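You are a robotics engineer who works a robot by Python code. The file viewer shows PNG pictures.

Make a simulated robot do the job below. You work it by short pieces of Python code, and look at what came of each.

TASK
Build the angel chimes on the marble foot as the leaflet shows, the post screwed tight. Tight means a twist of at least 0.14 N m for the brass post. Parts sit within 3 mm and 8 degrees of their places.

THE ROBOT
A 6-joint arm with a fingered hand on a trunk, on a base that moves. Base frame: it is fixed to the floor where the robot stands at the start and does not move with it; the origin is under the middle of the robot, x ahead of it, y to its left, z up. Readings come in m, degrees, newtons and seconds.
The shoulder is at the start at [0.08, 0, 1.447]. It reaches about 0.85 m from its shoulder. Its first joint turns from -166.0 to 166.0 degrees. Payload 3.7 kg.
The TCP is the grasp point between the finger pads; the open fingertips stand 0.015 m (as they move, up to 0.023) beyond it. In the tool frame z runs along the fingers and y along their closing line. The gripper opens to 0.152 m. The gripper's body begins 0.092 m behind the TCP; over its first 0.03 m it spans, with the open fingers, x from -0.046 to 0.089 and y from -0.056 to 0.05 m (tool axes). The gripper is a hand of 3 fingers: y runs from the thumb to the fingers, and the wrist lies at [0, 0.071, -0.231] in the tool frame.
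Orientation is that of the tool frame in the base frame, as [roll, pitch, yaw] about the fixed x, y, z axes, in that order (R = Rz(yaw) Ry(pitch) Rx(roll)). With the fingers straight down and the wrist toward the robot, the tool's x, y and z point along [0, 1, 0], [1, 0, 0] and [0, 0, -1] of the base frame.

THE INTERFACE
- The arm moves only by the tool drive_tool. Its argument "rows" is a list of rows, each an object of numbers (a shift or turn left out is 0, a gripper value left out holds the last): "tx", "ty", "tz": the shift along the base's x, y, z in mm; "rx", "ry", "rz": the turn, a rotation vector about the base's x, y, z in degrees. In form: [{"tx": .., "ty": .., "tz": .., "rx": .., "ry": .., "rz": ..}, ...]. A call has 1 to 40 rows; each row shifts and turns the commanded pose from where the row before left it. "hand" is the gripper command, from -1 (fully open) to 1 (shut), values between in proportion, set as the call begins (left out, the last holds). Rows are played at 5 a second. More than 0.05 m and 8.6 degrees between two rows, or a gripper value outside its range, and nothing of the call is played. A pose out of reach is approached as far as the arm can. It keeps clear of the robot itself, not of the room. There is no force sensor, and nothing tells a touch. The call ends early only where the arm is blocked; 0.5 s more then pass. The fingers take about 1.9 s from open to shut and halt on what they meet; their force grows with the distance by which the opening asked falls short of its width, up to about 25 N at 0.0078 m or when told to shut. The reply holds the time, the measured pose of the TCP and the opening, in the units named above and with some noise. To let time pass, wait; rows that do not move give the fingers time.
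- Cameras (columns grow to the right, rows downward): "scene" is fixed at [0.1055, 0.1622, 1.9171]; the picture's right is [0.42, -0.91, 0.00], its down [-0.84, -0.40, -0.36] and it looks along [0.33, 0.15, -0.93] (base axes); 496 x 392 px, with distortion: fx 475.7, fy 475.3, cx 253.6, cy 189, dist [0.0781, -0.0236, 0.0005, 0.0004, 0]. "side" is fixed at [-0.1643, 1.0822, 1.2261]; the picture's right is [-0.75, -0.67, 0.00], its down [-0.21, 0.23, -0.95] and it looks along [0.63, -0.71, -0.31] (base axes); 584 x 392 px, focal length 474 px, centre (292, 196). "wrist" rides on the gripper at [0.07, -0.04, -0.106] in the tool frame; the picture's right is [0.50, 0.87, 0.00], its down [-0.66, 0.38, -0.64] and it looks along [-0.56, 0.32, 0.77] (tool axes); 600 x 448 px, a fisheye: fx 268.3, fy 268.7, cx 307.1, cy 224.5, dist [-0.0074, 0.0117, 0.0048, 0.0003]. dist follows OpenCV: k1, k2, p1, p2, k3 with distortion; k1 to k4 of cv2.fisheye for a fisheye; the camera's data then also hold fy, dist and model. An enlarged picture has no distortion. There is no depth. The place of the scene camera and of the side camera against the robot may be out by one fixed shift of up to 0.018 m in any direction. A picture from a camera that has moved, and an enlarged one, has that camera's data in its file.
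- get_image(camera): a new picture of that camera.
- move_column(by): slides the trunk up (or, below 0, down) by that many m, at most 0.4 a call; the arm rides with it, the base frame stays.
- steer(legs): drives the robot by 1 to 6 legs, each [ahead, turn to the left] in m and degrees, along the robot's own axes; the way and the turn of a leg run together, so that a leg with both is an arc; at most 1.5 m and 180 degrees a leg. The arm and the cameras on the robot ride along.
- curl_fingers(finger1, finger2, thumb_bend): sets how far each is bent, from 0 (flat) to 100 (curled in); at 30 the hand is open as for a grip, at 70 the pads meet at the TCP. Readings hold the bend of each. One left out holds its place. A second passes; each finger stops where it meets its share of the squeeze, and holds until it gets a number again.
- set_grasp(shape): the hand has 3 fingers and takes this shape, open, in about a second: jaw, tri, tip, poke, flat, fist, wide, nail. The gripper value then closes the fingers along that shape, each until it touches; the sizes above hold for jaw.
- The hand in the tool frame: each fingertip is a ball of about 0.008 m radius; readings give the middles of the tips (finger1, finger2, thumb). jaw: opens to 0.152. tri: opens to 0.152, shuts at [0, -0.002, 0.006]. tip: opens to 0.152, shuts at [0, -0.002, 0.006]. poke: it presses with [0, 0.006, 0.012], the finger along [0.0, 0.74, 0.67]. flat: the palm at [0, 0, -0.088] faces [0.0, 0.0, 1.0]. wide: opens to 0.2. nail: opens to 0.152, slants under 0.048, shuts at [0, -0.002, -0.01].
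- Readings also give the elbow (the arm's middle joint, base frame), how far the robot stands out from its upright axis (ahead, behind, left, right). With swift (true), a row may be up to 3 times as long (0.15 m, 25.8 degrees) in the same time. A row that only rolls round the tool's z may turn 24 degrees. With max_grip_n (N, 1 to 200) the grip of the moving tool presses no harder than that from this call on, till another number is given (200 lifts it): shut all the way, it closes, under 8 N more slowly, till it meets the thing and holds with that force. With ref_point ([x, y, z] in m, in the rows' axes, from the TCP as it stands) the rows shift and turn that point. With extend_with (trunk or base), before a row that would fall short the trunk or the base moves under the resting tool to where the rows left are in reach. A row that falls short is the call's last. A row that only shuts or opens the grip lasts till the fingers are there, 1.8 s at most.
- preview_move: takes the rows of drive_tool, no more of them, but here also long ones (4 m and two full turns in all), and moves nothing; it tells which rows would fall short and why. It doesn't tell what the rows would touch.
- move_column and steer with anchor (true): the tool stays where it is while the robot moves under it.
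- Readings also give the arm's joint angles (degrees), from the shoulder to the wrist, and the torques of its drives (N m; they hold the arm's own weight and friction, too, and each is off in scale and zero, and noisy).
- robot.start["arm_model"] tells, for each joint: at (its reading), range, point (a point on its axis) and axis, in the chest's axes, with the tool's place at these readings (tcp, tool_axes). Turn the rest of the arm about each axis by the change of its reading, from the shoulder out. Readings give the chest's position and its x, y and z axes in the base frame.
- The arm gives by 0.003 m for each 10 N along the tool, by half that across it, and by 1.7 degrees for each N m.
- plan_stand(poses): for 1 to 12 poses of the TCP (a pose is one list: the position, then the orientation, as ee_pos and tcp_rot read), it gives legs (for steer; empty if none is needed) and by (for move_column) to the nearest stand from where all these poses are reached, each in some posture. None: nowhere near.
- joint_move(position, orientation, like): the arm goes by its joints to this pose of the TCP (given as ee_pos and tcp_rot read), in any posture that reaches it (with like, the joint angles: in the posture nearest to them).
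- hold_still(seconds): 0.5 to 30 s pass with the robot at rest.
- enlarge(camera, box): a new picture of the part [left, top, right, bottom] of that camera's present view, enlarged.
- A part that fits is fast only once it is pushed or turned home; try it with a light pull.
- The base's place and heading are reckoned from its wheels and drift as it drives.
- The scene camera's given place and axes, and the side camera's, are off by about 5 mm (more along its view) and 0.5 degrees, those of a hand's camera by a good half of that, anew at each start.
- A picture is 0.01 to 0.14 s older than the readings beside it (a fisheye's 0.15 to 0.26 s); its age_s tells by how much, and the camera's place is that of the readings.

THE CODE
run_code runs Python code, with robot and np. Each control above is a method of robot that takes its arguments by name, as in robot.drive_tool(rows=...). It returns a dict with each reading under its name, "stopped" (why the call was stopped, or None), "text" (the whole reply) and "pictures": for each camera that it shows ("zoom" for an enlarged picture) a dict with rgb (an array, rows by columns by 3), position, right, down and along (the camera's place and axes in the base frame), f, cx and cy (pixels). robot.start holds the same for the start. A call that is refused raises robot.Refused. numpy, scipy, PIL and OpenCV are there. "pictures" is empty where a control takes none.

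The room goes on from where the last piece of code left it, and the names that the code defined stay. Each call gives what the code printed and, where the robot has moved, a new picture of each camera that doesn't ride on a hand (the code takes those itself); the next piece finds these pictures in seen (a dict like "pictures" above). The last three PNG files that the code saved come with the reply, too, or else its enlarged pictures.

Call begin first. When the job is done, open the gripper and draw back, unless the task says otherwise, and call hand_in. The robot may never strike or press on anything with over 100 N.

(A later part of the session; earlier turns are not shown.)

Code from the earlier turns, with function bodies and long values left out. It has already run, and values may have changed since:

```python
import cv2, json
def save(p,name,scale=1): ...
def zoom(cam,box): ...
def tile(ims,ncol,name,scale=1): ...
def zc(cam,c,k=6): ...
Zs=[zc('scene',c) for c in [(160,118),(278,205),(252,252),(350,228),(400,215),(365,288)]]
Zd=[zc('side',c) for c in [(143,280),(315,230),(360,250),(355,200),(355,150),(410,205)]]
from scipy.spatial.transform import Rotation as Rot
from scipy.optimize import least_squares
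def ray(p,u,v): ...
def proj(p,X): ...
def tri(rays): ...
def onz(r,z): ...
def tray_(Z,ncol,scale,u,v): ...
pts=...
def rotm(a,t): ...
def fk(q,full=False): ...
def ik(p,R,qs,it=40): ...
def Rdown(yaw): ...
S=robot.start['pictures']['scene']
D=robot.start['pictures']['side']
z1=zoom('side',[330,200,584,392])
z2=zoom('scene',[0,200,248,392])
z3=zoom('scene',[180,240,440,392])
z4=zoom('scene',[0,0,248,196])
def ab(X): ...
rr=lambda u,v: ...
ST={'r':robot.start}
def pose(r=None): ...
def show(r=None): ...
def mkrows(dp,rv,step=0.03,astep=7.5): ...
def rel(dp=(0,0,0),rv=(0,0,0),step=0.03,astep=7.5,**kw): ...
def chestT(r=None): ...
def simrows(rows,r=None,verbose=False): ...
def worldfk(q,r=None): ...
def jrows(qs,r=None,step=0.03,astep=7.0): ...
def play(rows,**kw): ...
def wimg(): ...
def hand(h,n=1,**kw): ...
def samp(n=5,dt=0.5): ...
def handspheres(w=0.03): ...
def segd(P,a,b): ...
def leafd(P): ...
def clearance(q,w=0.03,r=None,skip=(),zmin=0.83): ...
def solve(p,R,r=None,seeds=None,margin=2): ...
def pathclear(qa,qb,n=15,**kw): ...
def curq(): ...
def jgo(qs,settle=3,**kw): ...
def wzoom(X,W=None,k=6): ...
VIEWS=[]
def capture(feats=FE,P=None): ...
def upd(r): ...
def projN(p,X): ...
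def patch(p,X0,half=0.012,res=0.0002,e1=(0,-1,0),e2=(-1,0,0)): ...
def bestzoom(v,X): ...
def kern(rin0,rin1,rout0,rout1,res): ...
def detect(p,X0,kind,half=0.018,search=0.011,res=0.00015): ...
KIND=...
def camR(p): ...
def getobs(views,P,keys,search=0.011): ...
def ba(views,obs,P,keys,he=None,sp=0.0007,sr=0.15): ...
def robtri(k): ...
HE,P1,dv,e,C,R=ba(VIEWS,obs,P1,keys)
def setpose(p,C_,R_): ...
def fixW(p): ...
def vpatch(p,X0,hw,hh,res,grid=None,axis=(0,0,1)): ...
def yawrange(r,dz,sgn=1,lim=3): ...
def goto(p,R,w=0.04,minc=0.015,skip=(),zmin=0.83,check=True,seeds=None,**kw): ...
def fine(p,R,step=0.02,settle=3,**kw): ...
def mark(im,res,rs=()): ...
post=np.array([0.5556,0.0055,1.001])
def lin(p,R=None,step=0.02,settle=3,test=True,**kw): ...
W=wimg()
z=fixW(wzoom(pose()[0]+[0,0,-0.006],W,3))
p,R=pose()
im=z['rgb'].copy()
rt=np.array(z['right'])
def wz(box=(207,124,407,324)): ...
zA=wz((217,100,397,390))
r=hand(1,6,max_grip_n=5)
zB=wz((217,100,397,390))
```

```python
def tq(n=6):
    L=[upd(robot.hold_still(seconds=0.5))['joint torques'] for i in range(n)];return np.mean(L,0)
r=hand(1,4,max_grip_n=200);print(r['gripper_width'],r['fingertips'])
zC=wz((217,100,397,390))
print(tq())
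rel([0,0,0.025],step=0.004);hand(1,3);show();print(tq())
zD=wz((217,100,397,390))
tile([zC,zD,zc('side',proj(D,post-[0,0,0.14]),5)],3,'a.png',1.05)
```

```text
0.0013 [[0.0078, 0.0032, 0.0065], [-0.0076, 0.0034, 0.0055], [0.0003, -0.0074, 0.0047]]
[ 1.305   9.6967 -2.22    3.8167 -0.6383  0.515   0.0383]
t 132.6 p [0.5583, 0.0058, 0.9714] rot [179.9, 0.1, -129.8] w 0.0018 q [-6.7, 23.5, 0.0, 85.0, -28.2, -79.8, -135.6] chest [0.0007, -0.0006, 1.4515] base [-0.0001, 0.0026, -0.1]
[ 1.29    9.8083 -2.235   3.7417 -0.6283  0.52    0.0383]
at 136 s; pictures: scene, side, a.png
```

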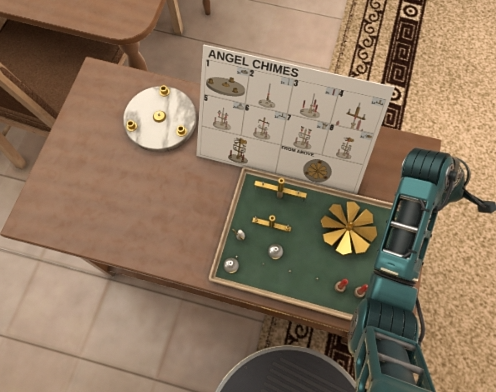

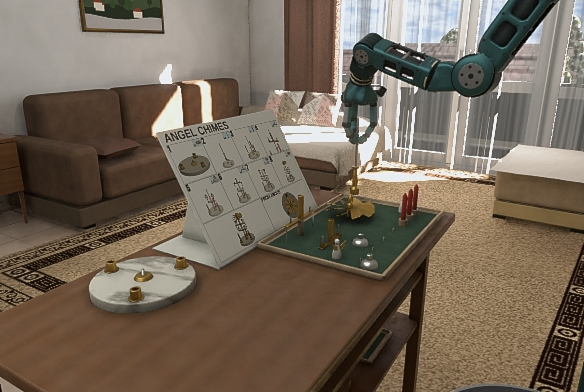

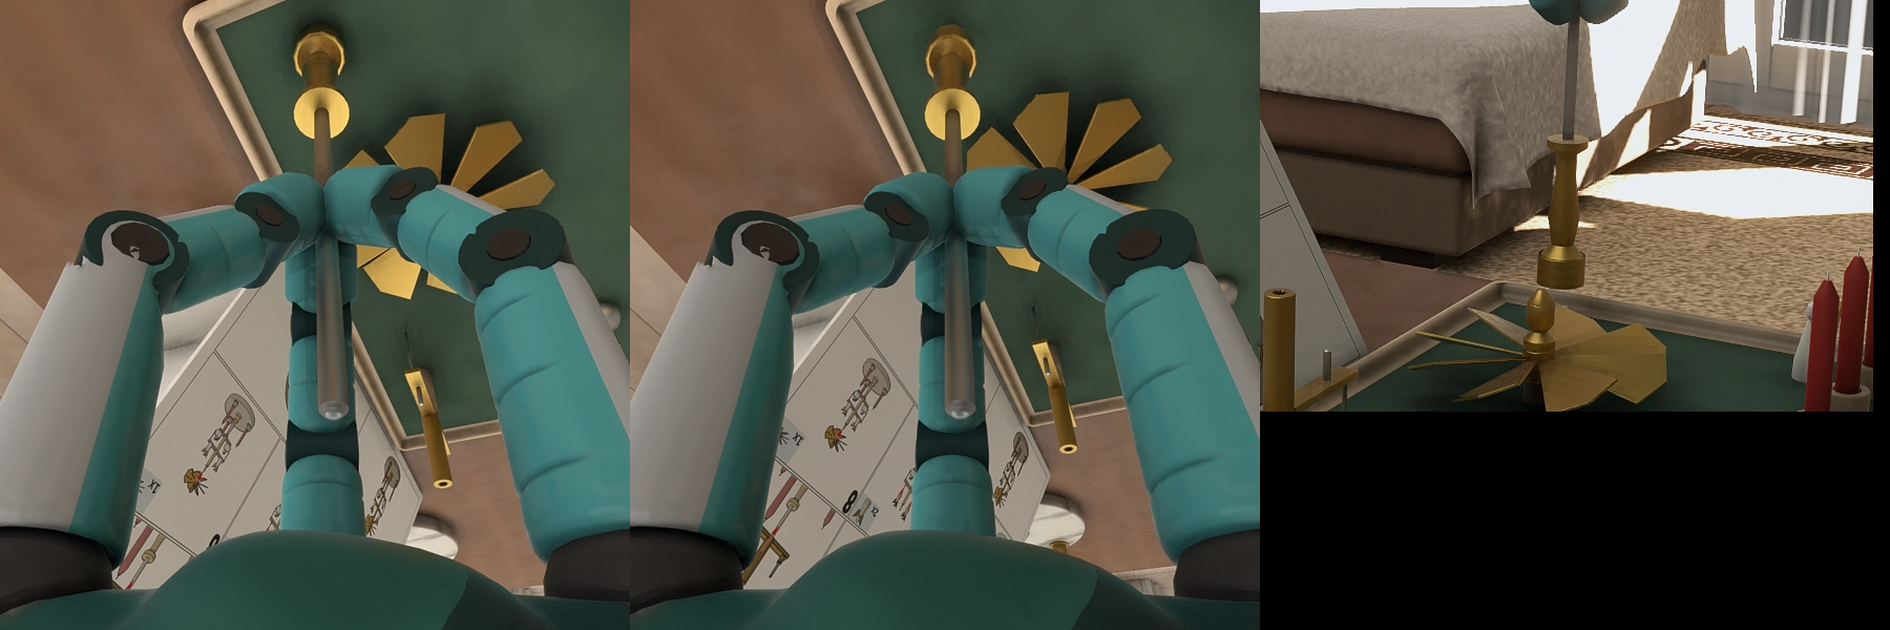

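```python
lin([0.558,0.006,1.10],step=0.015);show()
P1['posttop']=post.copy();P1['collar']=post-[0,0,0.135]
def fitcam(p0,rays_pts,sp=0.015,sr=0.7,sig=0.0003):
    R0=camR(p0);C0=np.array(p0['position'])
    dc=np.array([R0.T@d for d,X in rays_pts]);Xs=np.array([X for d,X in rays_pts])
    def res(x):
        Rr=R0@Rot.from_rotvec(x[3:]).as_matrix();c=(Xs-C0-x[:3])@Rr
        return np.r_[((c[:,:2]/c[:,2:]-dc[:,:2]/dc[:,2:])*c[:,2:]/sig).ravel(),x[:3]/sp,x[3:]/np.radians(sr)]
    s=least_squares(res,np.zeros(6),loss='soft_l1',x_scale=0.001);x=s.x
    return (C0+x[:3],R0@Rot.from_rotvec(x[3:]).as_matrix()),x,res(x)[:-6].reshape(-1,2)*sig*1000
ks=['lowtop','lowpinL','lowpinR','uppinL','uppinR','bell1','bell2','peg1','peg2','peg3','posttop']
CAM={}
for nm,Z_,sc,idx in [('scene',Zs,1.2,0),('side',Zd,1.1,1)]:
    rp=[(tray_(Z_,3,sc,*pts[k][idx])[1],P1[k]) for k in ks]
    CAM[nm],x,e=fitcam(Z_[0],rp);print(nm,x[:3]*1000,np.degrees(x[3:]));print(e.round(1).T)
def fixC(p,nm): return setpose(p,*CAM[nm])
Zs1=[fixC(z,'scene') for z in Zs];Zd1=[fixC(z,'side') for z in Zd]
for k in ['stud','cupA','cupB','cupC','fantop','c1','c2','c3','angel1','collar']:
    X,e=tri([tray_(Zs1,3,1.2,*pts[k][0]),tray_(Zd1,3,1.1,*pts[k][1])]);print(k,X,e*1000)
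    if k.startswith(('stud','cup')):P1[k]=X
S1=fixC(S,'scene');D1=fixC(D,'side')
for nm,uv in {'tabNL':(1,236),'tabNR':(412,347),'tabFL':(86,57),'tabFR':(441,140),'leafBL':(197,156),'leafBR':(357,193)}.items(): print(nm,onz(ray(S1,*uv),0.78))
print('leafTL',tri([ray(S1,203,45),ray(D1,156,135)]))
ZZ1=[fixC(z1,'side')]+[fixC(z,'scene') for z in (z2,z3,z4)]
rr=lambda u,v:tray_(ZZ1,2,1.3,u,v)
print([onz(rr(*p),0.28) for p in [(1040,190),(1400,287)]],onz(rr(1051,201),0))
rim=[rr(*p) for p in [(87,1010),(120,958),(180,914),(270,897),(350,912),(410,955),(450,1008),(1320,500),(1400,414),(410,505),(470,492),(540,488),(610,502)]]
for z in [0.2,0.25,0.3]:print(z,np.array([np.hypot(*(onz(r,z)[:2]-[0,0.002])) for r in rim]))
```

```text
t 138.6 p [0.5596, 0.0068, 1.1008] rot [179.8, -0.3, -129.8] w 0.002 q [-7.1, 32.3, 0.0, 100.1, -28.6, -101.3, -146.8] chest [0.0007, -0.0005, 1.4515] base [-0.0001, 0.0026, -0.1]
scene [ 11.6281  -0.188  -10.1337] [-0.0767 -0.6983 -0.2076]
[[ 0.3 -0.6  0.  -0.1  0.2  0.1 -0.1  0.  -0.  -0.1  0. ]
 [ 0.4 -0.   0.1  0.2 -0.1  0.  -0.1  0.  -0.2 -0.2 -0. ]]
side [ 3.5675  2.6659 -6.6235] [ 0.0599  0.1836 -0.2439]
[[ 0.4 -0.1 -0.1  0.   0.   0.1 -0.2 -0.   0.1 -0.  -0. ]
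 [-0.3  0.4  0.2  0.1 -0.2 -0.3 -0.1  0.  -0.1  0.2  0. ]]
stud [0.5763 0.67   0.8165] [0.5989 0.5989]
cupA [0.6489 0.6955 0.8167] [0.2131 0.2131]
cupB [0.5201 0.7199 0.817 ] [0.2822 0.2822]
cupC [0.5621 0.596  0.8171] [0.3658 0.3658]
fantop [0.5016 0.1075 0.8453] [0.244 0.244]
c1 [0.3658 0.072  0.8713] [0.9542 0.9542]
c2 [0.3737 0.0278 0.871 ] [0.5139 0.5139]
c3 [ 0.3815 -0.0162  0.8711] [0.6092 0.6092]
angel1 [0.3768 0.3339 0.8271] [0.2857 0.2857]
collar [0.5548 0.0057 0.8664] [0.1251 0.1251]
tabNL [0.1329 0.8581 0.78  ]
tabNR [ 0.3156 -0.1187  0.78  ]
tabFL [0.6608 0.9573 0.78  ]
tabFR [ 0.8354 -0.0215  0.78  ]
leafBL [0.5236 0.5329 0.78  ]
leafBR [0.6052 0.1199 0.78  ]
leafTL (array([0.6711, 0.5596, 1.0419]), array([0.0004, 0.0004]))
[array([0.1903, 0.7614, 0.28  ]), array([0.2811, 0.2848, 0.28  ])] [0.1958 0.8405 0.    ]
0.2 [0.2678 0.27   0.2675 0.2629 0.269  0.2693 0.27   0.2658 0.2638 0.3092 0.3164 0.3299 0.3301]
0.25 [0.2647 0.2676 0.2655 0.2603 0.2646 0.2631 0.262  0.2628 0.2619 0.2641 0.2598 0.2646 0.2609]
0.3 [0.2617 0.2652 0.2634 0.2577 0.2603 0.257  0.2542 0.2599 0.26   0.2283 0.2094 0.2016 0.1921]
at 139 s; pictures: scene, side
```

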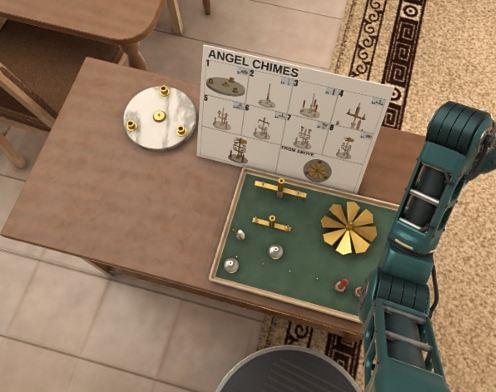

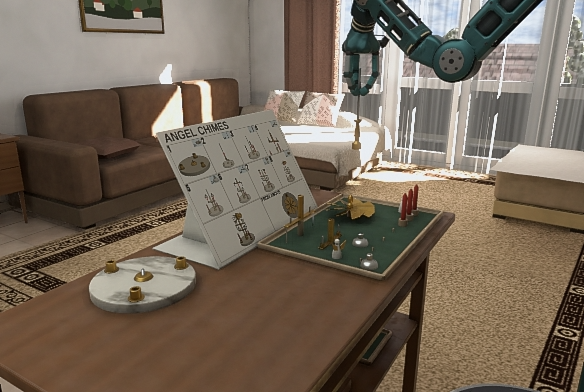

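```python
r=upd(robot.steer(legs=[[0,-79.4],[-0.425,0]]));show()
```

```text
t 145.3 p [0.0381, -0.142, 1.0972] rot [179.9, -0.2, 152.2] w 0.0018 q [-7.0, 32.2, 0.0, 100.2, -28.5, -101.2, -146.9] chest [-0.0834, 0.4022, 1.4466] base [-0.083, 0.3999, -78.0]
at 145 s; pictures: scene, side
```

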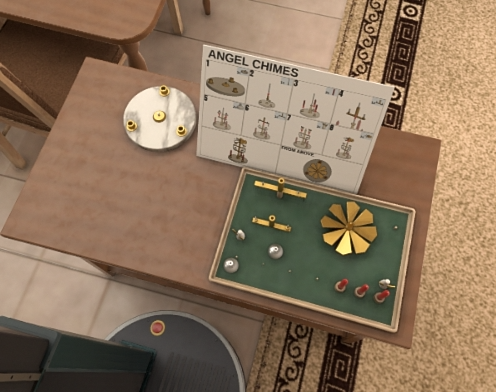

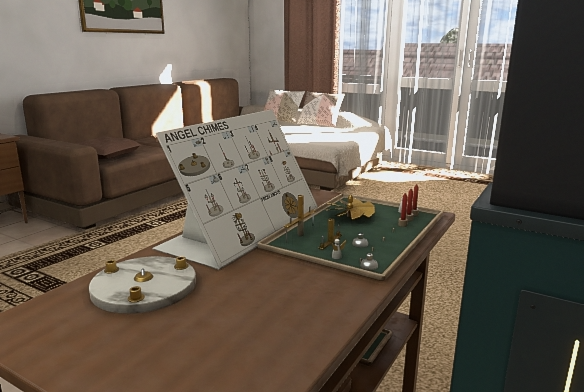

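```python
r=upd(robot.steer(legs=[[-0.02,0],[0,88.5]]));show();print(r['chest axes'])
zb=fixC(zoom('scene',[70,250,290,392]),'scene')
def drawbase(z,xy):
    im=z['rgb'].copy()
    for a in np.radians(np.arange(0,360,3)):
        u,v=projN(z,np.array([xy[0]+0.264*np.cos(a),xy[1]+0.264*np.sin(a),0.245]));cv2.circle(im,(int(round(u)),int(round(v))),1,(255,0,0),-1)
    return im
save(drawbase(zb,r['robot x, y, heading']),'a.png',2)
xy=np.array(r['robot x, y, heading'][:2]);print('dist to shelf line',0.3293-xy@[0.982,0.187])
```

```text
t 150.5 p [0.4629, 0.5173, 1.0969] rot [179.9, -0.2, -120.6] w 0.0018 q [-7.0, 32.2, 0.0, 100.3, -28.5, -101.3, -146.9] chest [-0.0876, 0.421, 1.4467] base [-0.0874, 0.4198, 9.4]
[[0.9872, 0.1596, -0.0002], [-0.1596, 0.9872, 0.0], [0.0002, 0.0, 1.0]]
dist to shelf line 0.3366242
at 151 s; pictures: scene, side, a.png
```

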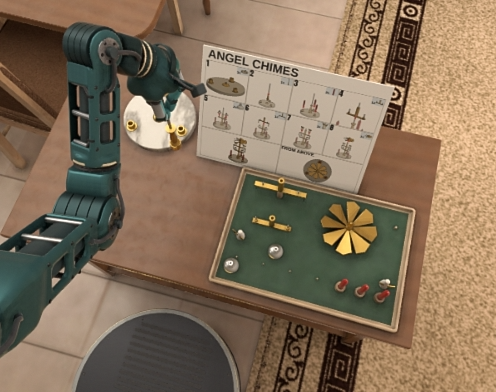

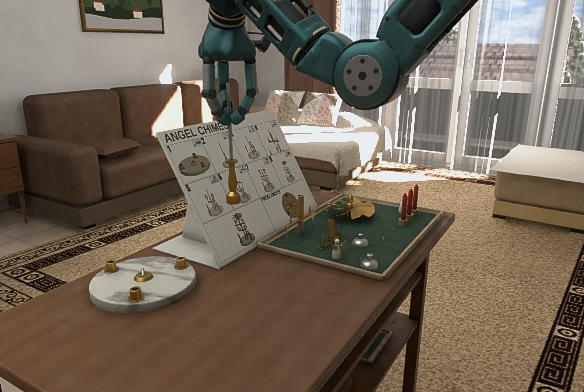

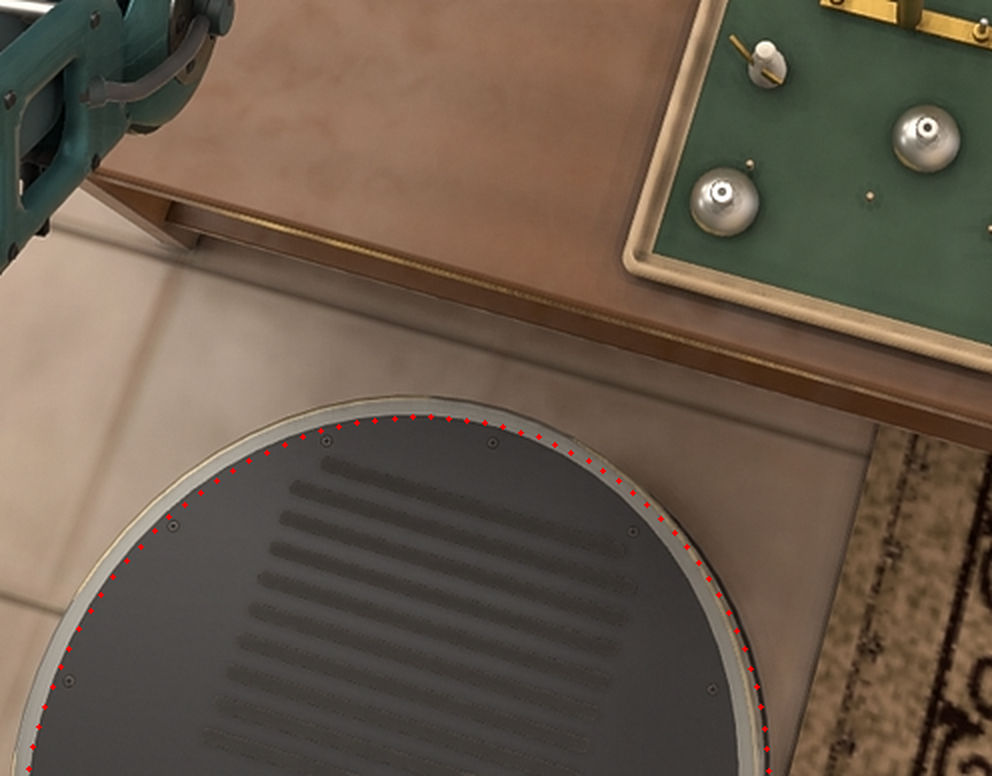

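```python
r=upd(robot.steer(legs=[[0.028,0]]));upd(robot.hold_still(seconds=1));show()
zb=fixC(zoom('scene',[70,250,290,392]),'scene')
W=wimg()
tile([drawbase(zb,r['robot x, y, heading']),W],2,'a.png',1.6)
```

```text
t 153.0 p [0.4897, 0.5225, 1.0969] rot [179.9, -0.2, -120.5] w 0.0016 q [-7.0, 32.2, 0.0, 100.3, -28.5, -101.3, -146.9] chest [-0.0606, 0.4254, 1.4471] base [-0.064, 0.4247, 9.0]
at 153 s; pictures: scene, side, a.png
```

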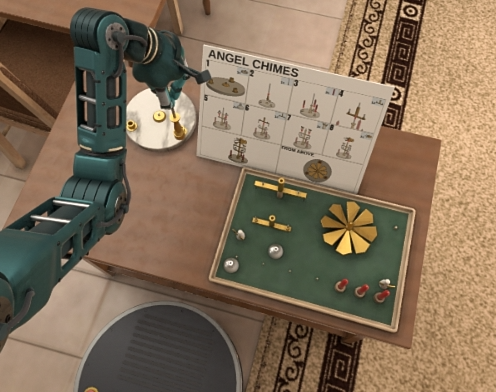

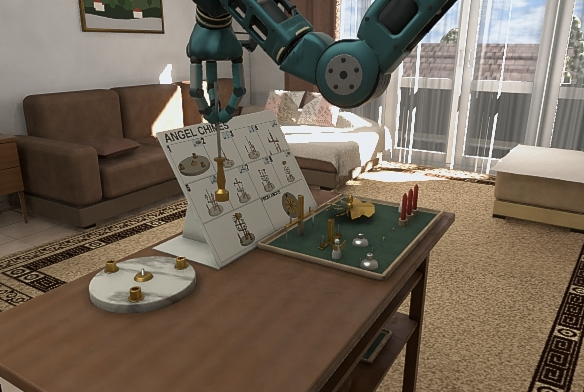

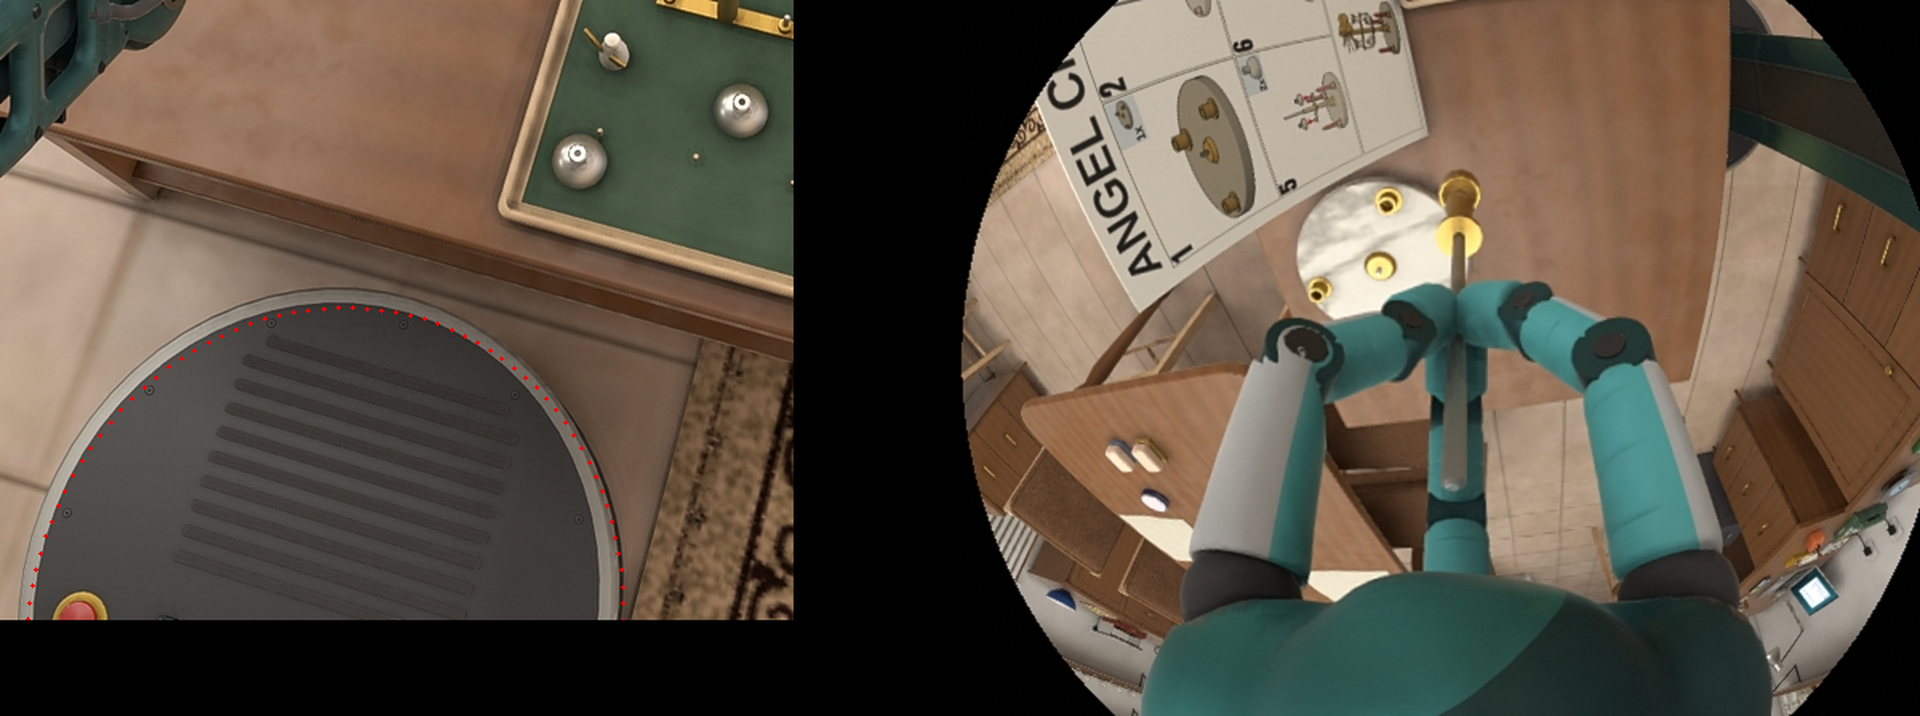

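```python
Wf=fixW(W)
est={k:onz(ray(Wf,(u-960)/1.6,v/1.6),0.817) for k,(u,v) in {'stud':(1379,271),'cupC':(1388,203),'cupA':(1317,295)}.items()}
for k in est:print(k,est[k],(est[k]-P1[k])*1000)
zz={k:fixW(wzoom(est[k],W)) for k in est}
ims=[mark(patch(zz[k],est[k],0.02,0.0001)[0],0.0001,[0.007,0.01]) for k in est]
tile(ims+[zz[k] for k in est],3,'a.png',0.9)
```

```text
stud [0.5658 0.6482 0.817 ] [-10.5383 -21.7838   0.5247]
cupC [0.55   0.5745 0.817 ] [-12.116  -21.4757  -0.0701]
cupA [0.6381 0.6742 0.817 ] [-10.7359 -21.2928   0.3175]
at 153 s; pictures: a.png
```

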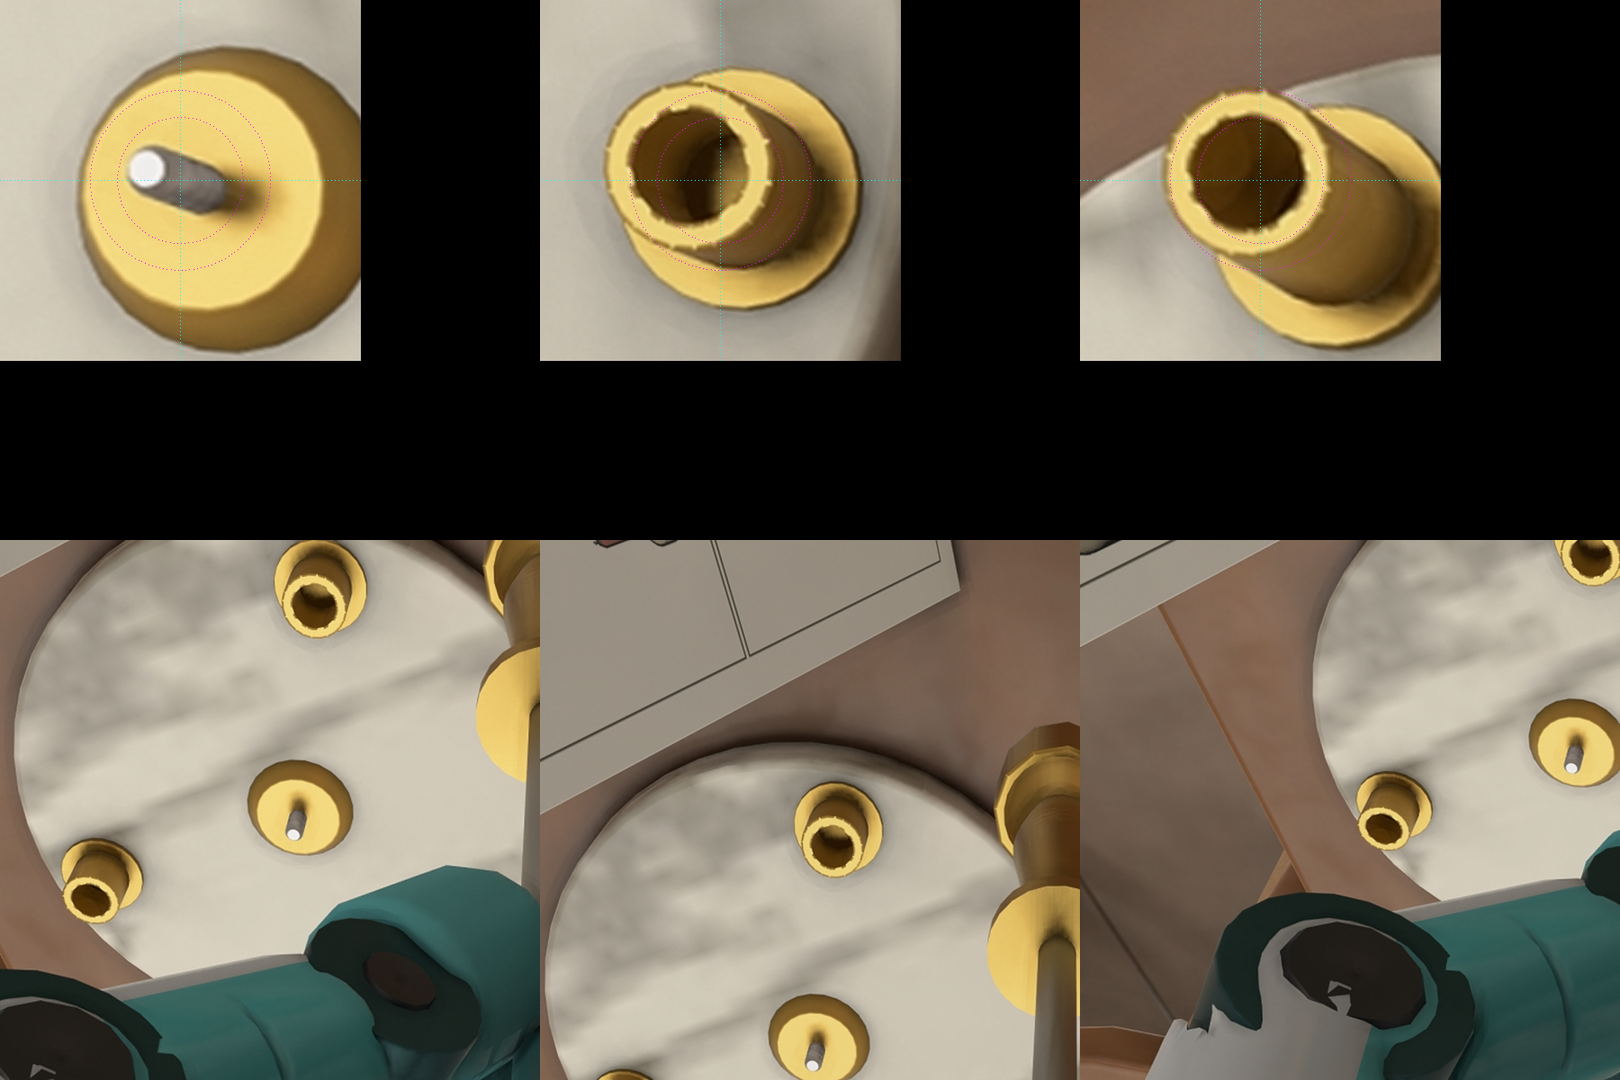

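```python
sh=np.array([-0.010,-0.0185,0])
P2={k:v+sh for k,v in P1.items()}
LEAF=[np.array(x)+sh for x in ([0.5236,0.5329,0.78],[0.6052,0.1199,0.78],[0.6711,0.5596,1.042])]
OBS={'cand':(P2['c1'],P2['c3'],0.012),'fan':(P2['fantop']-[0,0,0.07],P2['fantop']-[0,0,0.06],0.07),'up':(P2['uppinL']+[0,0,0.02],P2['uppinR']+[0,0,0.02],0.025),'low':(P2['lowtop']-[0,0,0.05],P2['lowtop'],0.01)}
def detect(p,X0,kind,half=0.02,search=0.011,res=0.00015):
    im,X=patch(p,X0,half,res);f=im.astype(np.float32)
    if kind=='bell': s=cv2.filter2D(np.log(f.mean(2)+10),-1,kern(0.0023,0.0040,0,0.0022,res))
    elif kind=='tube':
        g=np.log(f[...,0]+20);s=cv2.filter2D(g,-1,kern(0.0058,0.0069,0.0069,0.008,res))+0.3*cv2.filter2D(g,-1,kern(0.0042,0.0069,0,0.003,res))
    elif kind=='pin': s=cv2.filter2D(f.min(2)/100,-1,kern(0,0.0010,0.0012,0.0022,res))
    elif kind=='stud': s=cv2.filter2D(f.min(2)/100,-1,kern(0,0.002,0.002,0.0028,res))
    elif kind=='peg': s=cv2.filter2D((f[...,0]/60)**2,-1,kern(0,0.0015,0.0015,0.0021,res))
    elif kind=='cup':
        g=np.log(f[...,0]+20);s=cv2.filter2D(g,-1,kern(0.0067,0.0088,0.005,0.0065,res))
    n=im.shape[0]//2;m=int(search/res);ss=s[n-m:n+m+1,n-m:n+m+1];i,j=np.unravel_index(ss.argmax(),ss.shape);sc=ss[i,j];i+=n-m;j+=n-m
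    di=0.5*(s[i-1,j]-s[i+1,j])/(s[i-1,j]-2*s[i,j]+s[i+1,j]-1e-9);dj=0.5*(s[i,j-1]-s[i,j+1])/(s[i,j-1]-2*s[i,j]+s[i,j+1]-1e-9)
    di=np.clip(di,-1,1);dj=np.clip(dj,-1,1)
    Xd=X[i,j]+di*(X[1,0]-X[0,0])+dj*(X[0,1]-X[0,0])
    return Xd,sc,im,(j+dj,i+di)
KIND.update(stud='stud',cupA='cup',cupB='cup',cupC='cup')
VIEWS0=VIEWS;VIEWS=[]
FF=['stud','cupA','cupB','cupC']
capture(FF,P2)
lin([0.54,0.60,1.06],Rdown(-100),step=0.015);capture(FF,P2);show()
r=upd(robot.move_column(by=-0.12,anchor=True));show()
for p,yaw in [([0.53,0.64,1.04],-95),([0.56,0.70,1.04],-110),([0.52,0.68,1.03],-135),([0.58,0.61,1.04],-125)]:
    try:
        lin(p,Rdown(yaw),step=0.015);capture(FF,P2);show();print(clearance(curq(),0.006))
    except Exception as e:print(e)
obs,ims=getobs(VIEWS,P2,FF,search=0.007);tile(ims,len(VIEWS),'a.png',2)
```

```text
t 157.4 p [0.5417, 0.5998, 1.0629] rot [-179.8, 0.0, -100.0] w 0.0019 q [-11.8, 38.2, 0.0, 80.3, -19.7, -83.1, -152.9] chest [-0.0606, 0.4255, 1.4471] base [-0.064, 0.4247, 9.0]
t 159.9 p [0.5416, 0.5993, 1.0649] rot [-179.8, 0.0, -100.0] w 0.0019 q [-11.8, 48.9, 0.0, 87.9, -19.8, -100.3, -159.1] chest [-0.0605, 0.4259, 1.3273] base [-0.064, 0.4247, 9.0]
t 162.3 p [0.5292, 0.6373, 1.0386] rot [179.8, 0.1, -95.2] w 0.0019 q [-15.8, 46.4, 0.0, 86.7, -18.8, -97.0, -158.3] chest [-0.0605, 0.426, 1.3273] base [-0.064, 0.4247, 9.0]
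(np.float64(0.11709177638690245), 'leaf')
t 164.9 p [0.5619, 0.7027, 1.0418] rot [-180.0, -0.2, -109.6] w 0.0019 q [-22.0, 58.8, 0.0, 59.2, -30.0, -90.1, -136.8] chest [-0.0605, 0.426, 1.3273] base [-0.064, 0.4247, 9.0]
(np.float64(0.1401452168943196), 'leaf')
t 167.3 p [0.5177, 0.6807, 1.0285] rot [179.9, 0.0, -135.3] w 0.0019 q [-23.7, 53.7, 0.0, 67.8, -41.1, -107.0, -119.4] chest [-0.0606, 0.426, 1.3273] base [-0.064, 0.4247, 9.0]
(np.float64(0.13811915246439094), 'leaf')
t 170.4 p [0.582, 0.6079, 1.0399] rot [179.9, 0.1, -124.8] w 0.0019 q [-13.3, 56.4, 0.0, 64.4, -32.8, -95.3, -133.4] chest [-0.0605, 0.4258, 1.3273] base [-0.064, 0.4247, 9.0]
(np.float64(0.05211108500380565), 'leaf')
at 170 s; pictures: scene, side, a.png
```

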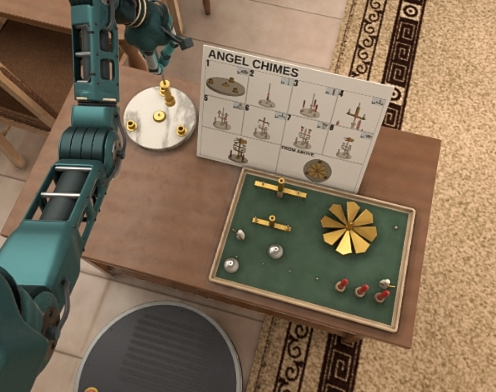

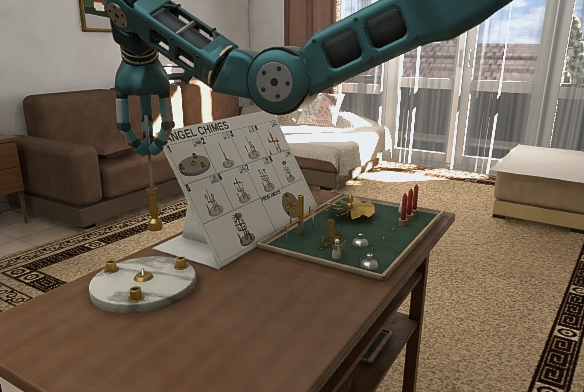

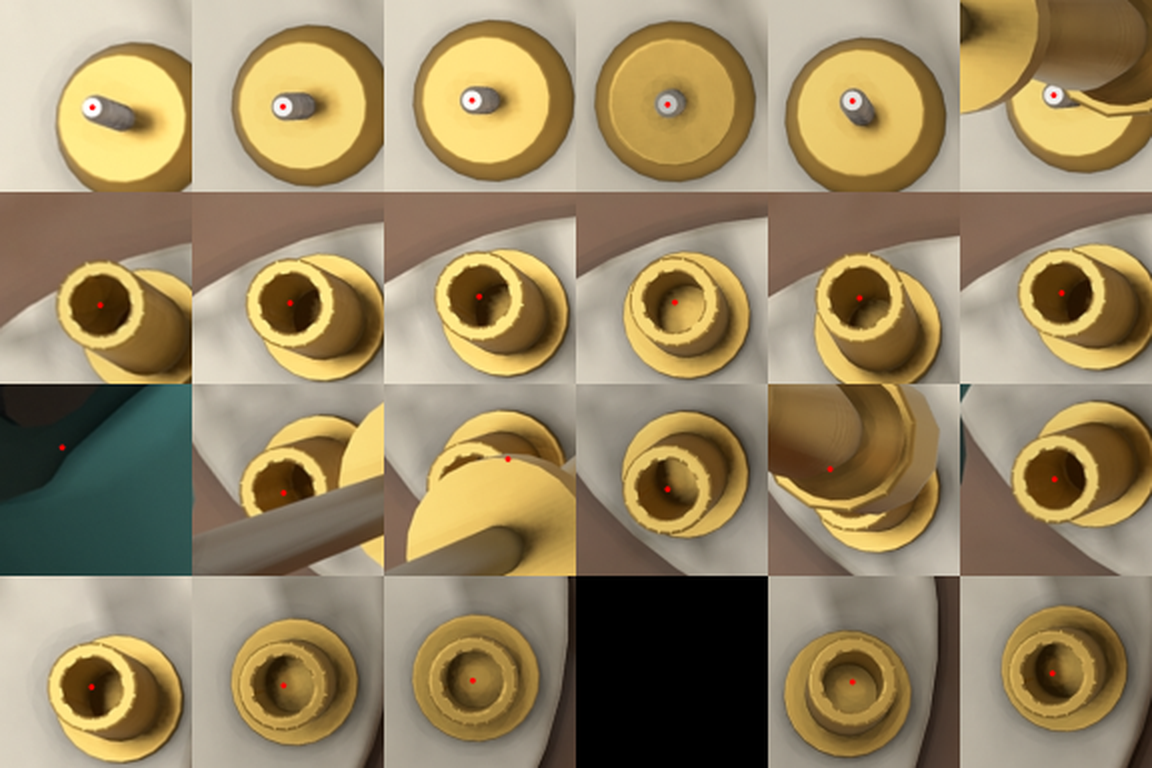

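```python
bad={(0,'cupB'),(2,'cupB'),(4,'cupB')}
obs=[o for o in obs if (o[0],o[1]) not in bad]
_,PF,dv,e,C,R=ba(VIEWS,obs,P2,FF,he=HE,sp=0.0005,sr=0.08)
print(np.percentile(e,[50,90]));print(np.c_[dv[:,:3]*1000,np.degrees(dv[:,3:])].round(2))
for k in FF:print(k,PF[k],(PF[k]-P2[k])*1000, np.linalg.norm((PF[k]-PF['stud'])[:2]),np.degrees(np.arctan2(*(PF[k]-PF['stud'])[1::-1])))
# fixed-camera detections of the foot
zs=fixC(zc('scene',(160,118)),'scene');zd=fixC(zc('side',(143,280)),'side')
ims=[];FC={}
for k in FF:
    rs=[]
    for z in (zs,zd):
        Xd,sc,im,c=detect(z,P1[k],KIND[k],search=0.004);rs.append((z['position'],(Xd-z['position'])/np.linalg.norm(Xd-z['position'])))
        im=im.copy();cv2.circle(im,(int(round(c[0])),int(round(c[1]))),3,(255,0,0),-1);ims.append(im)
    X,ee=tri(rs);FC[k]=(X,rs);print(k,X,ee*1000,(PF[k]-X)*1000)
tile(ims,4,'a.png')
```

```text
[0.0962 0.1181]
[[-0.1   0.02 -0.11 -0.01 -0.02 -0.01]
 [-0.24 -0.26 -0.02  0.04 -0.05  0.01]
 [ 0.32 -0.37  0.25  0.03  0.06  0.03]
 [-0.45  0.3  -0.1  -0.03 -0.06 -0.03]
 [-0.17 -0.13  0.16  0.02  0.01 -0.03]
 [ 0.74  0.38 -0.22 -0.05  0.09  0.05]]
stud [0.5668 0.6522 0.8175] [0.5179 0.7351 1.0211] 0.0 0.0
cupA [0.6388 0.676  0.8175] [-0.0632 -0.9569  0.829 ] 0.07578690074253604 18.291676122989553
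cupB [0.5102 0.7029 0.8173] [0.0964 1.5109 0.3553] 0.07598896816269891 138.22627129457976
cupC [0.5514 0.578  0.8171] [-0.6899  0.556   0.0483] 0.07579848222284369 -101.75917582341805
stud [0.5771 0.6713 0.8144] [0.009 0.009] [-10.2492 -19.0673   3.1442]
cupA [0.6487 0.6955 0.8165] [0.6803 0.6803] [ -9.917  -19.4521   1.0137]
cupB [0.5192 0.7207 0.8168] [0.4633 0.4633] [ -9.0814 -17.8462   0.5057]
cupC [0.5618 0.596  0.817 ] [0.452 0.452] [-10.4536 -17.9758   0.1275]
at 170 s; pictures: a.png
```

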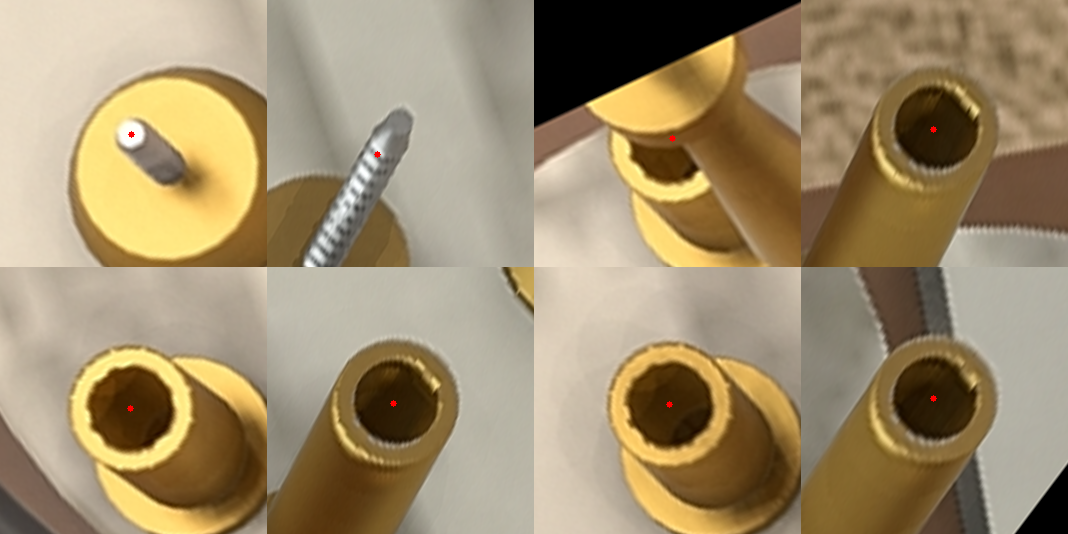

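```python
CAM0=dict(CAM)
Rw=Rot.from_euler('z',-0.6,degrees=True).as_matrix()
cW=(FC['cupB'][0]+FC['cupC'][0])/2;cO=(PF['cupB']+PF['cupC'])/2
toO=lambda X:Rw@(np.array(X)-cW)+cO
use={'scene':['stud','cupB','cupC'],'side':['cupA','cupB','cupC']}
for i,nm in enumerate(['scene','side']):
    p0=setpose({},toO(CAM0[nm][0]),Rw@CAM0[nm][1])
    rp=[(Rw@FC[k][1][i][1],PF[k]) for k in use[nm]]
    CAM[nm],x,e=fitcam(p0,rp,sp=0.002,sr=0.2,sig=0.0002);print(nm,x[:3]*1000,np.degrees(x[3:]),e.round(2).ravel())
P2={k:toO(v) for k,v in P1.items()};P2.update(PF)
def fz(cam,X,k=6):
    base={'scene':S,'side':D}[cam];return fixC(zc(cam,proj(fixC(base,cam),X),k),cam)
def two(X,hw=0.025,hh=0.03,res=0.0001,grid=0.005):
    return [vpatch(fz(c,X),X,hw,hh,res,grid)[0] for c in ('side','scene')]
stud=PF['stud']
# post bottom is 0.1605 below the TCP when picked
lin([stud[0],stud[1],1.03],Rdown(-95),step=0.015)
lin([stud[0],stud[1],stud[2]+0.162+0.010],Rdown(-95),step=0.01);show();print(tq())
ims=two(stud+[0,0,0.01])+two(stud+[0,0,0.09])
tile(ims,4,'a.png',0.95)
```

```text
scene [-0.016   0.2719 -0.3907] [ 0.0214 -0.0032  0.0321] [-0.03 -0.15  0.1   0.04 -0.06  0.09]
side [ 1.9592 -0.8136 -1.6672] [-0.033   0.0849  0.2161] [ 0.22 -0.11  0.    0.04 -0.25  0.07]
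t 174.4 p [0.5668, 0.6548, 0.9884] rot [179.9, -0.2, -95.1] w 0.0019 q [-15.8, 49.0, 0.0, 68.7, -19.1, -82.3, -153.5] chest [-0.0605, 0.4259, 1.3273] base [-0.064, 0.4247, 9.0]
[ 1.3317 13.555  -2.2783  3.685  -0.4233  0.64    0.0367]
at 177 s; pictures: scene, side, a.png
```

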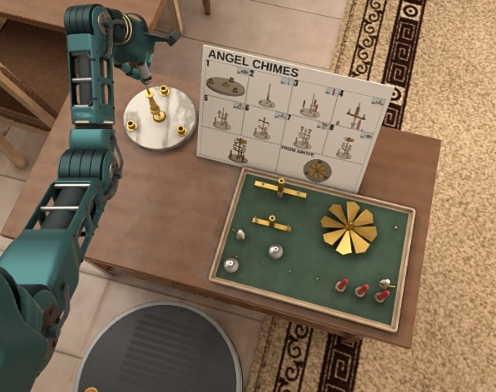

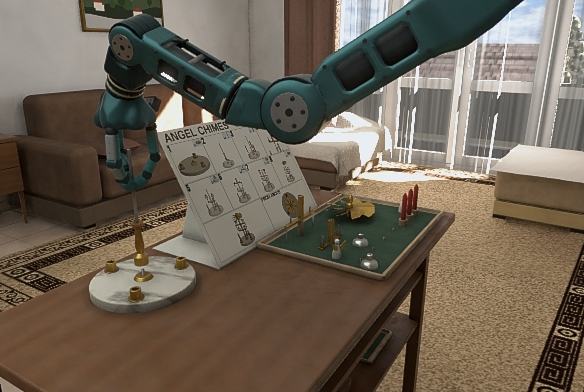

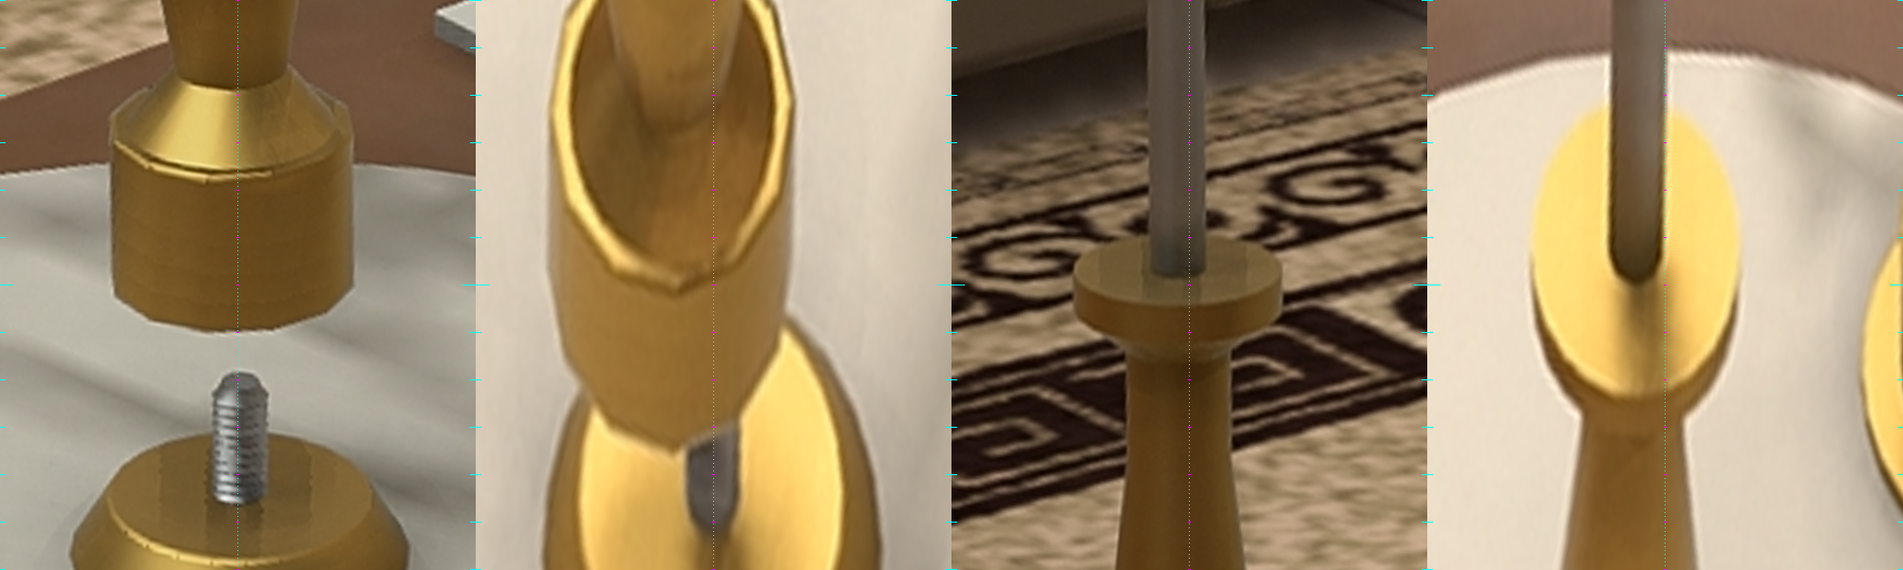

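```python
def settle(t=0.5): return upd(robot.hold_still(seconds=t))
def lat(p,X,z0,z1,rad,search=0.006,res=0.00005,dr=0.0006,axis=(0,0,1)):
    # lateral offset of a cylinder of radius rad between heights z0..z1 (abs), about vertical line through X
    Xc=np.array([X[0],X[1],(z0+z1)/2]);im,XX,e1=vpatch(p,Xc,rad+search+0.002,(z1-z0)/2,res)
    f=cv2.GaussianBlur(im.astype(np.float32),(0,0),2)
    g=np.linalg.norm(np.gradient(np.log(f+15),axis=1),axis=2);g=np.sqrt(g).mean(0)**2
    n=len(g)//2;best=(-1,0,0);m=int(search/res)
    for r_ in range(int((rad-dr)/res),int((rad+dr)/res)+1):
        c=np.arange(n-m,n+m+1);s=np.sqrt(g[c-r_]*g[c+r_]);i=s.argmax()
        if s[i]>best[0]:best=(s[i],(c[i]-n)*res,r_*res)
    return best[1],e1[:2],best[2],best[0]
def xyoff(ms):
    A=np.array([m[1] for m in ms]);b=np.array([m[0] for m in ms]);return np.linalg.lstsq(A,b,rcond=None)[0]
def postmeas(zb,verbose=True):
    out=[]
    Z1={c:fz(c,[stud[0],stud[1],zb+0.045]) for c in('side','scene')}
    for (a,b,rad) in [(0.003,0.012,0.0127),(0.087,0.105,0.003)]:
        ms=[lat(Z1[c],stud,zb+a,zb+b,rad,dr=0.0004) for c in Z1];out.append(xyoff(ms))
        if verbose:print([(round(m[0]*1000,2),round(m[2]*1000,2)) for m in ms],out[-1]*1000)
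    tilt=(out[1]-out[0])/0.0885
    return out[0]-tilt*0.0075,tilt,Z1
zb=stud[2]+0.0105
o,t,Z1=postmeas(zb);print(o*1000,np.degrees(t))
ms=[lat(Z1[c],stud,0.808,0.814,0.003,search=0.002) for c in Z1];print([(m[0]*1000,m[2]*1000) for m in ms])
```

```text
[(np.float64(-0.6), 12.7), (np.float64(-4.55), 12.85)] [-3.6246  2.7815]
[(np.float64(-1.3), 3.0), (np.float64(-3.0), 2.8)] [-1.7609  2.5153]
[-3.7826  2.804 ] [ 1.2066 -0.1723]
[(np.float64(0.6000000000000001), 2.6000000000000005), (np.float64(-0.05), 2.7500000000000004)]
at 177 s; pictures: 515_zoom.png, 516_zoom.png
```

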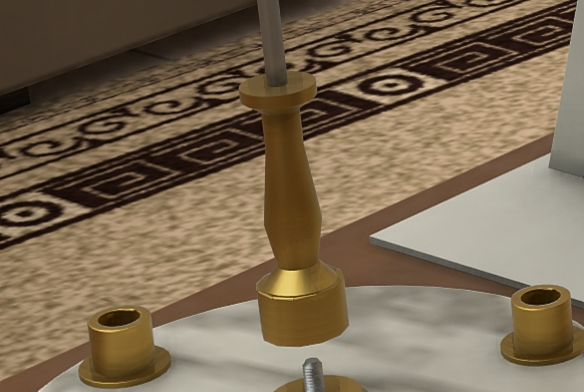

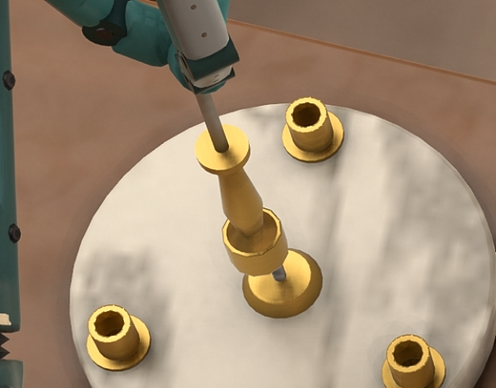

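```python
sref=np.array([-0.00015,-0.0002])  # stud as seen in the two fixed views
for it in range(2):
    L=0.161
    rv=np.degrees([t[1],-t[0],0]);dp=-(o-sref+t*L)
    rel([dp[0],dp[1],0],rv);settle(0.8);show()
    o,t,Z1=postmeas(zb);print(o*1000,np.degrees(t))
    if np.linalg.norm(o-sref)<0.0003:break
X=stud+[0,0,0.005]
tile([vpatch(Z1[c],X,0.02,0.022,0.00008,0.005)[0] for c in Z1],2,'a.png')
```

```text
t 178.9 p [0.5666, 0.6508, 0.989] rot [-179.0, -0.3, -95.0] w 0.0019 q [-15.7, 47.8, 0.0, 70.9, -19.4, -82.2, -153.8] chest [-0.0605, 0.426, 1.3273] base [-0.064, 0.4247, 9.0]
[(np.float64(1.35), 12.65), (np.float64(-0.55), 12.9)] [-1.4274 -0.7355]
[(np.float64(1.1), 3.0), (np.float64(-0.25), 2.85)] [-0.987  -0.7008]
[-1.4647 -0.7385] [0.2851 0.0225]
t 180.4 p [0.5679, 0.6514, 0.9878] rot [-178.6, 0.1, -95.1] w 0.0019 q [-15.7, 47.4, 0.0, 71.4, -19.5, -81.9, -153.7] chest [-0.0605, 0.4259, 1.3273] base [-0.064, 0.4247, 9.0]
[(np.float64(-0.2), 12.65), (np.float64(-0.3), 12.85)] [-0.1274  0.3043]
[(np.float64(0.35), 3.0), (np.float64(-0.1), 2.85)] [-0.3322 -0.2125]
[-0.1101  0.3481] [-0.1326 -0.3346]
at 180 s; pictures: scene, side, a.png
```

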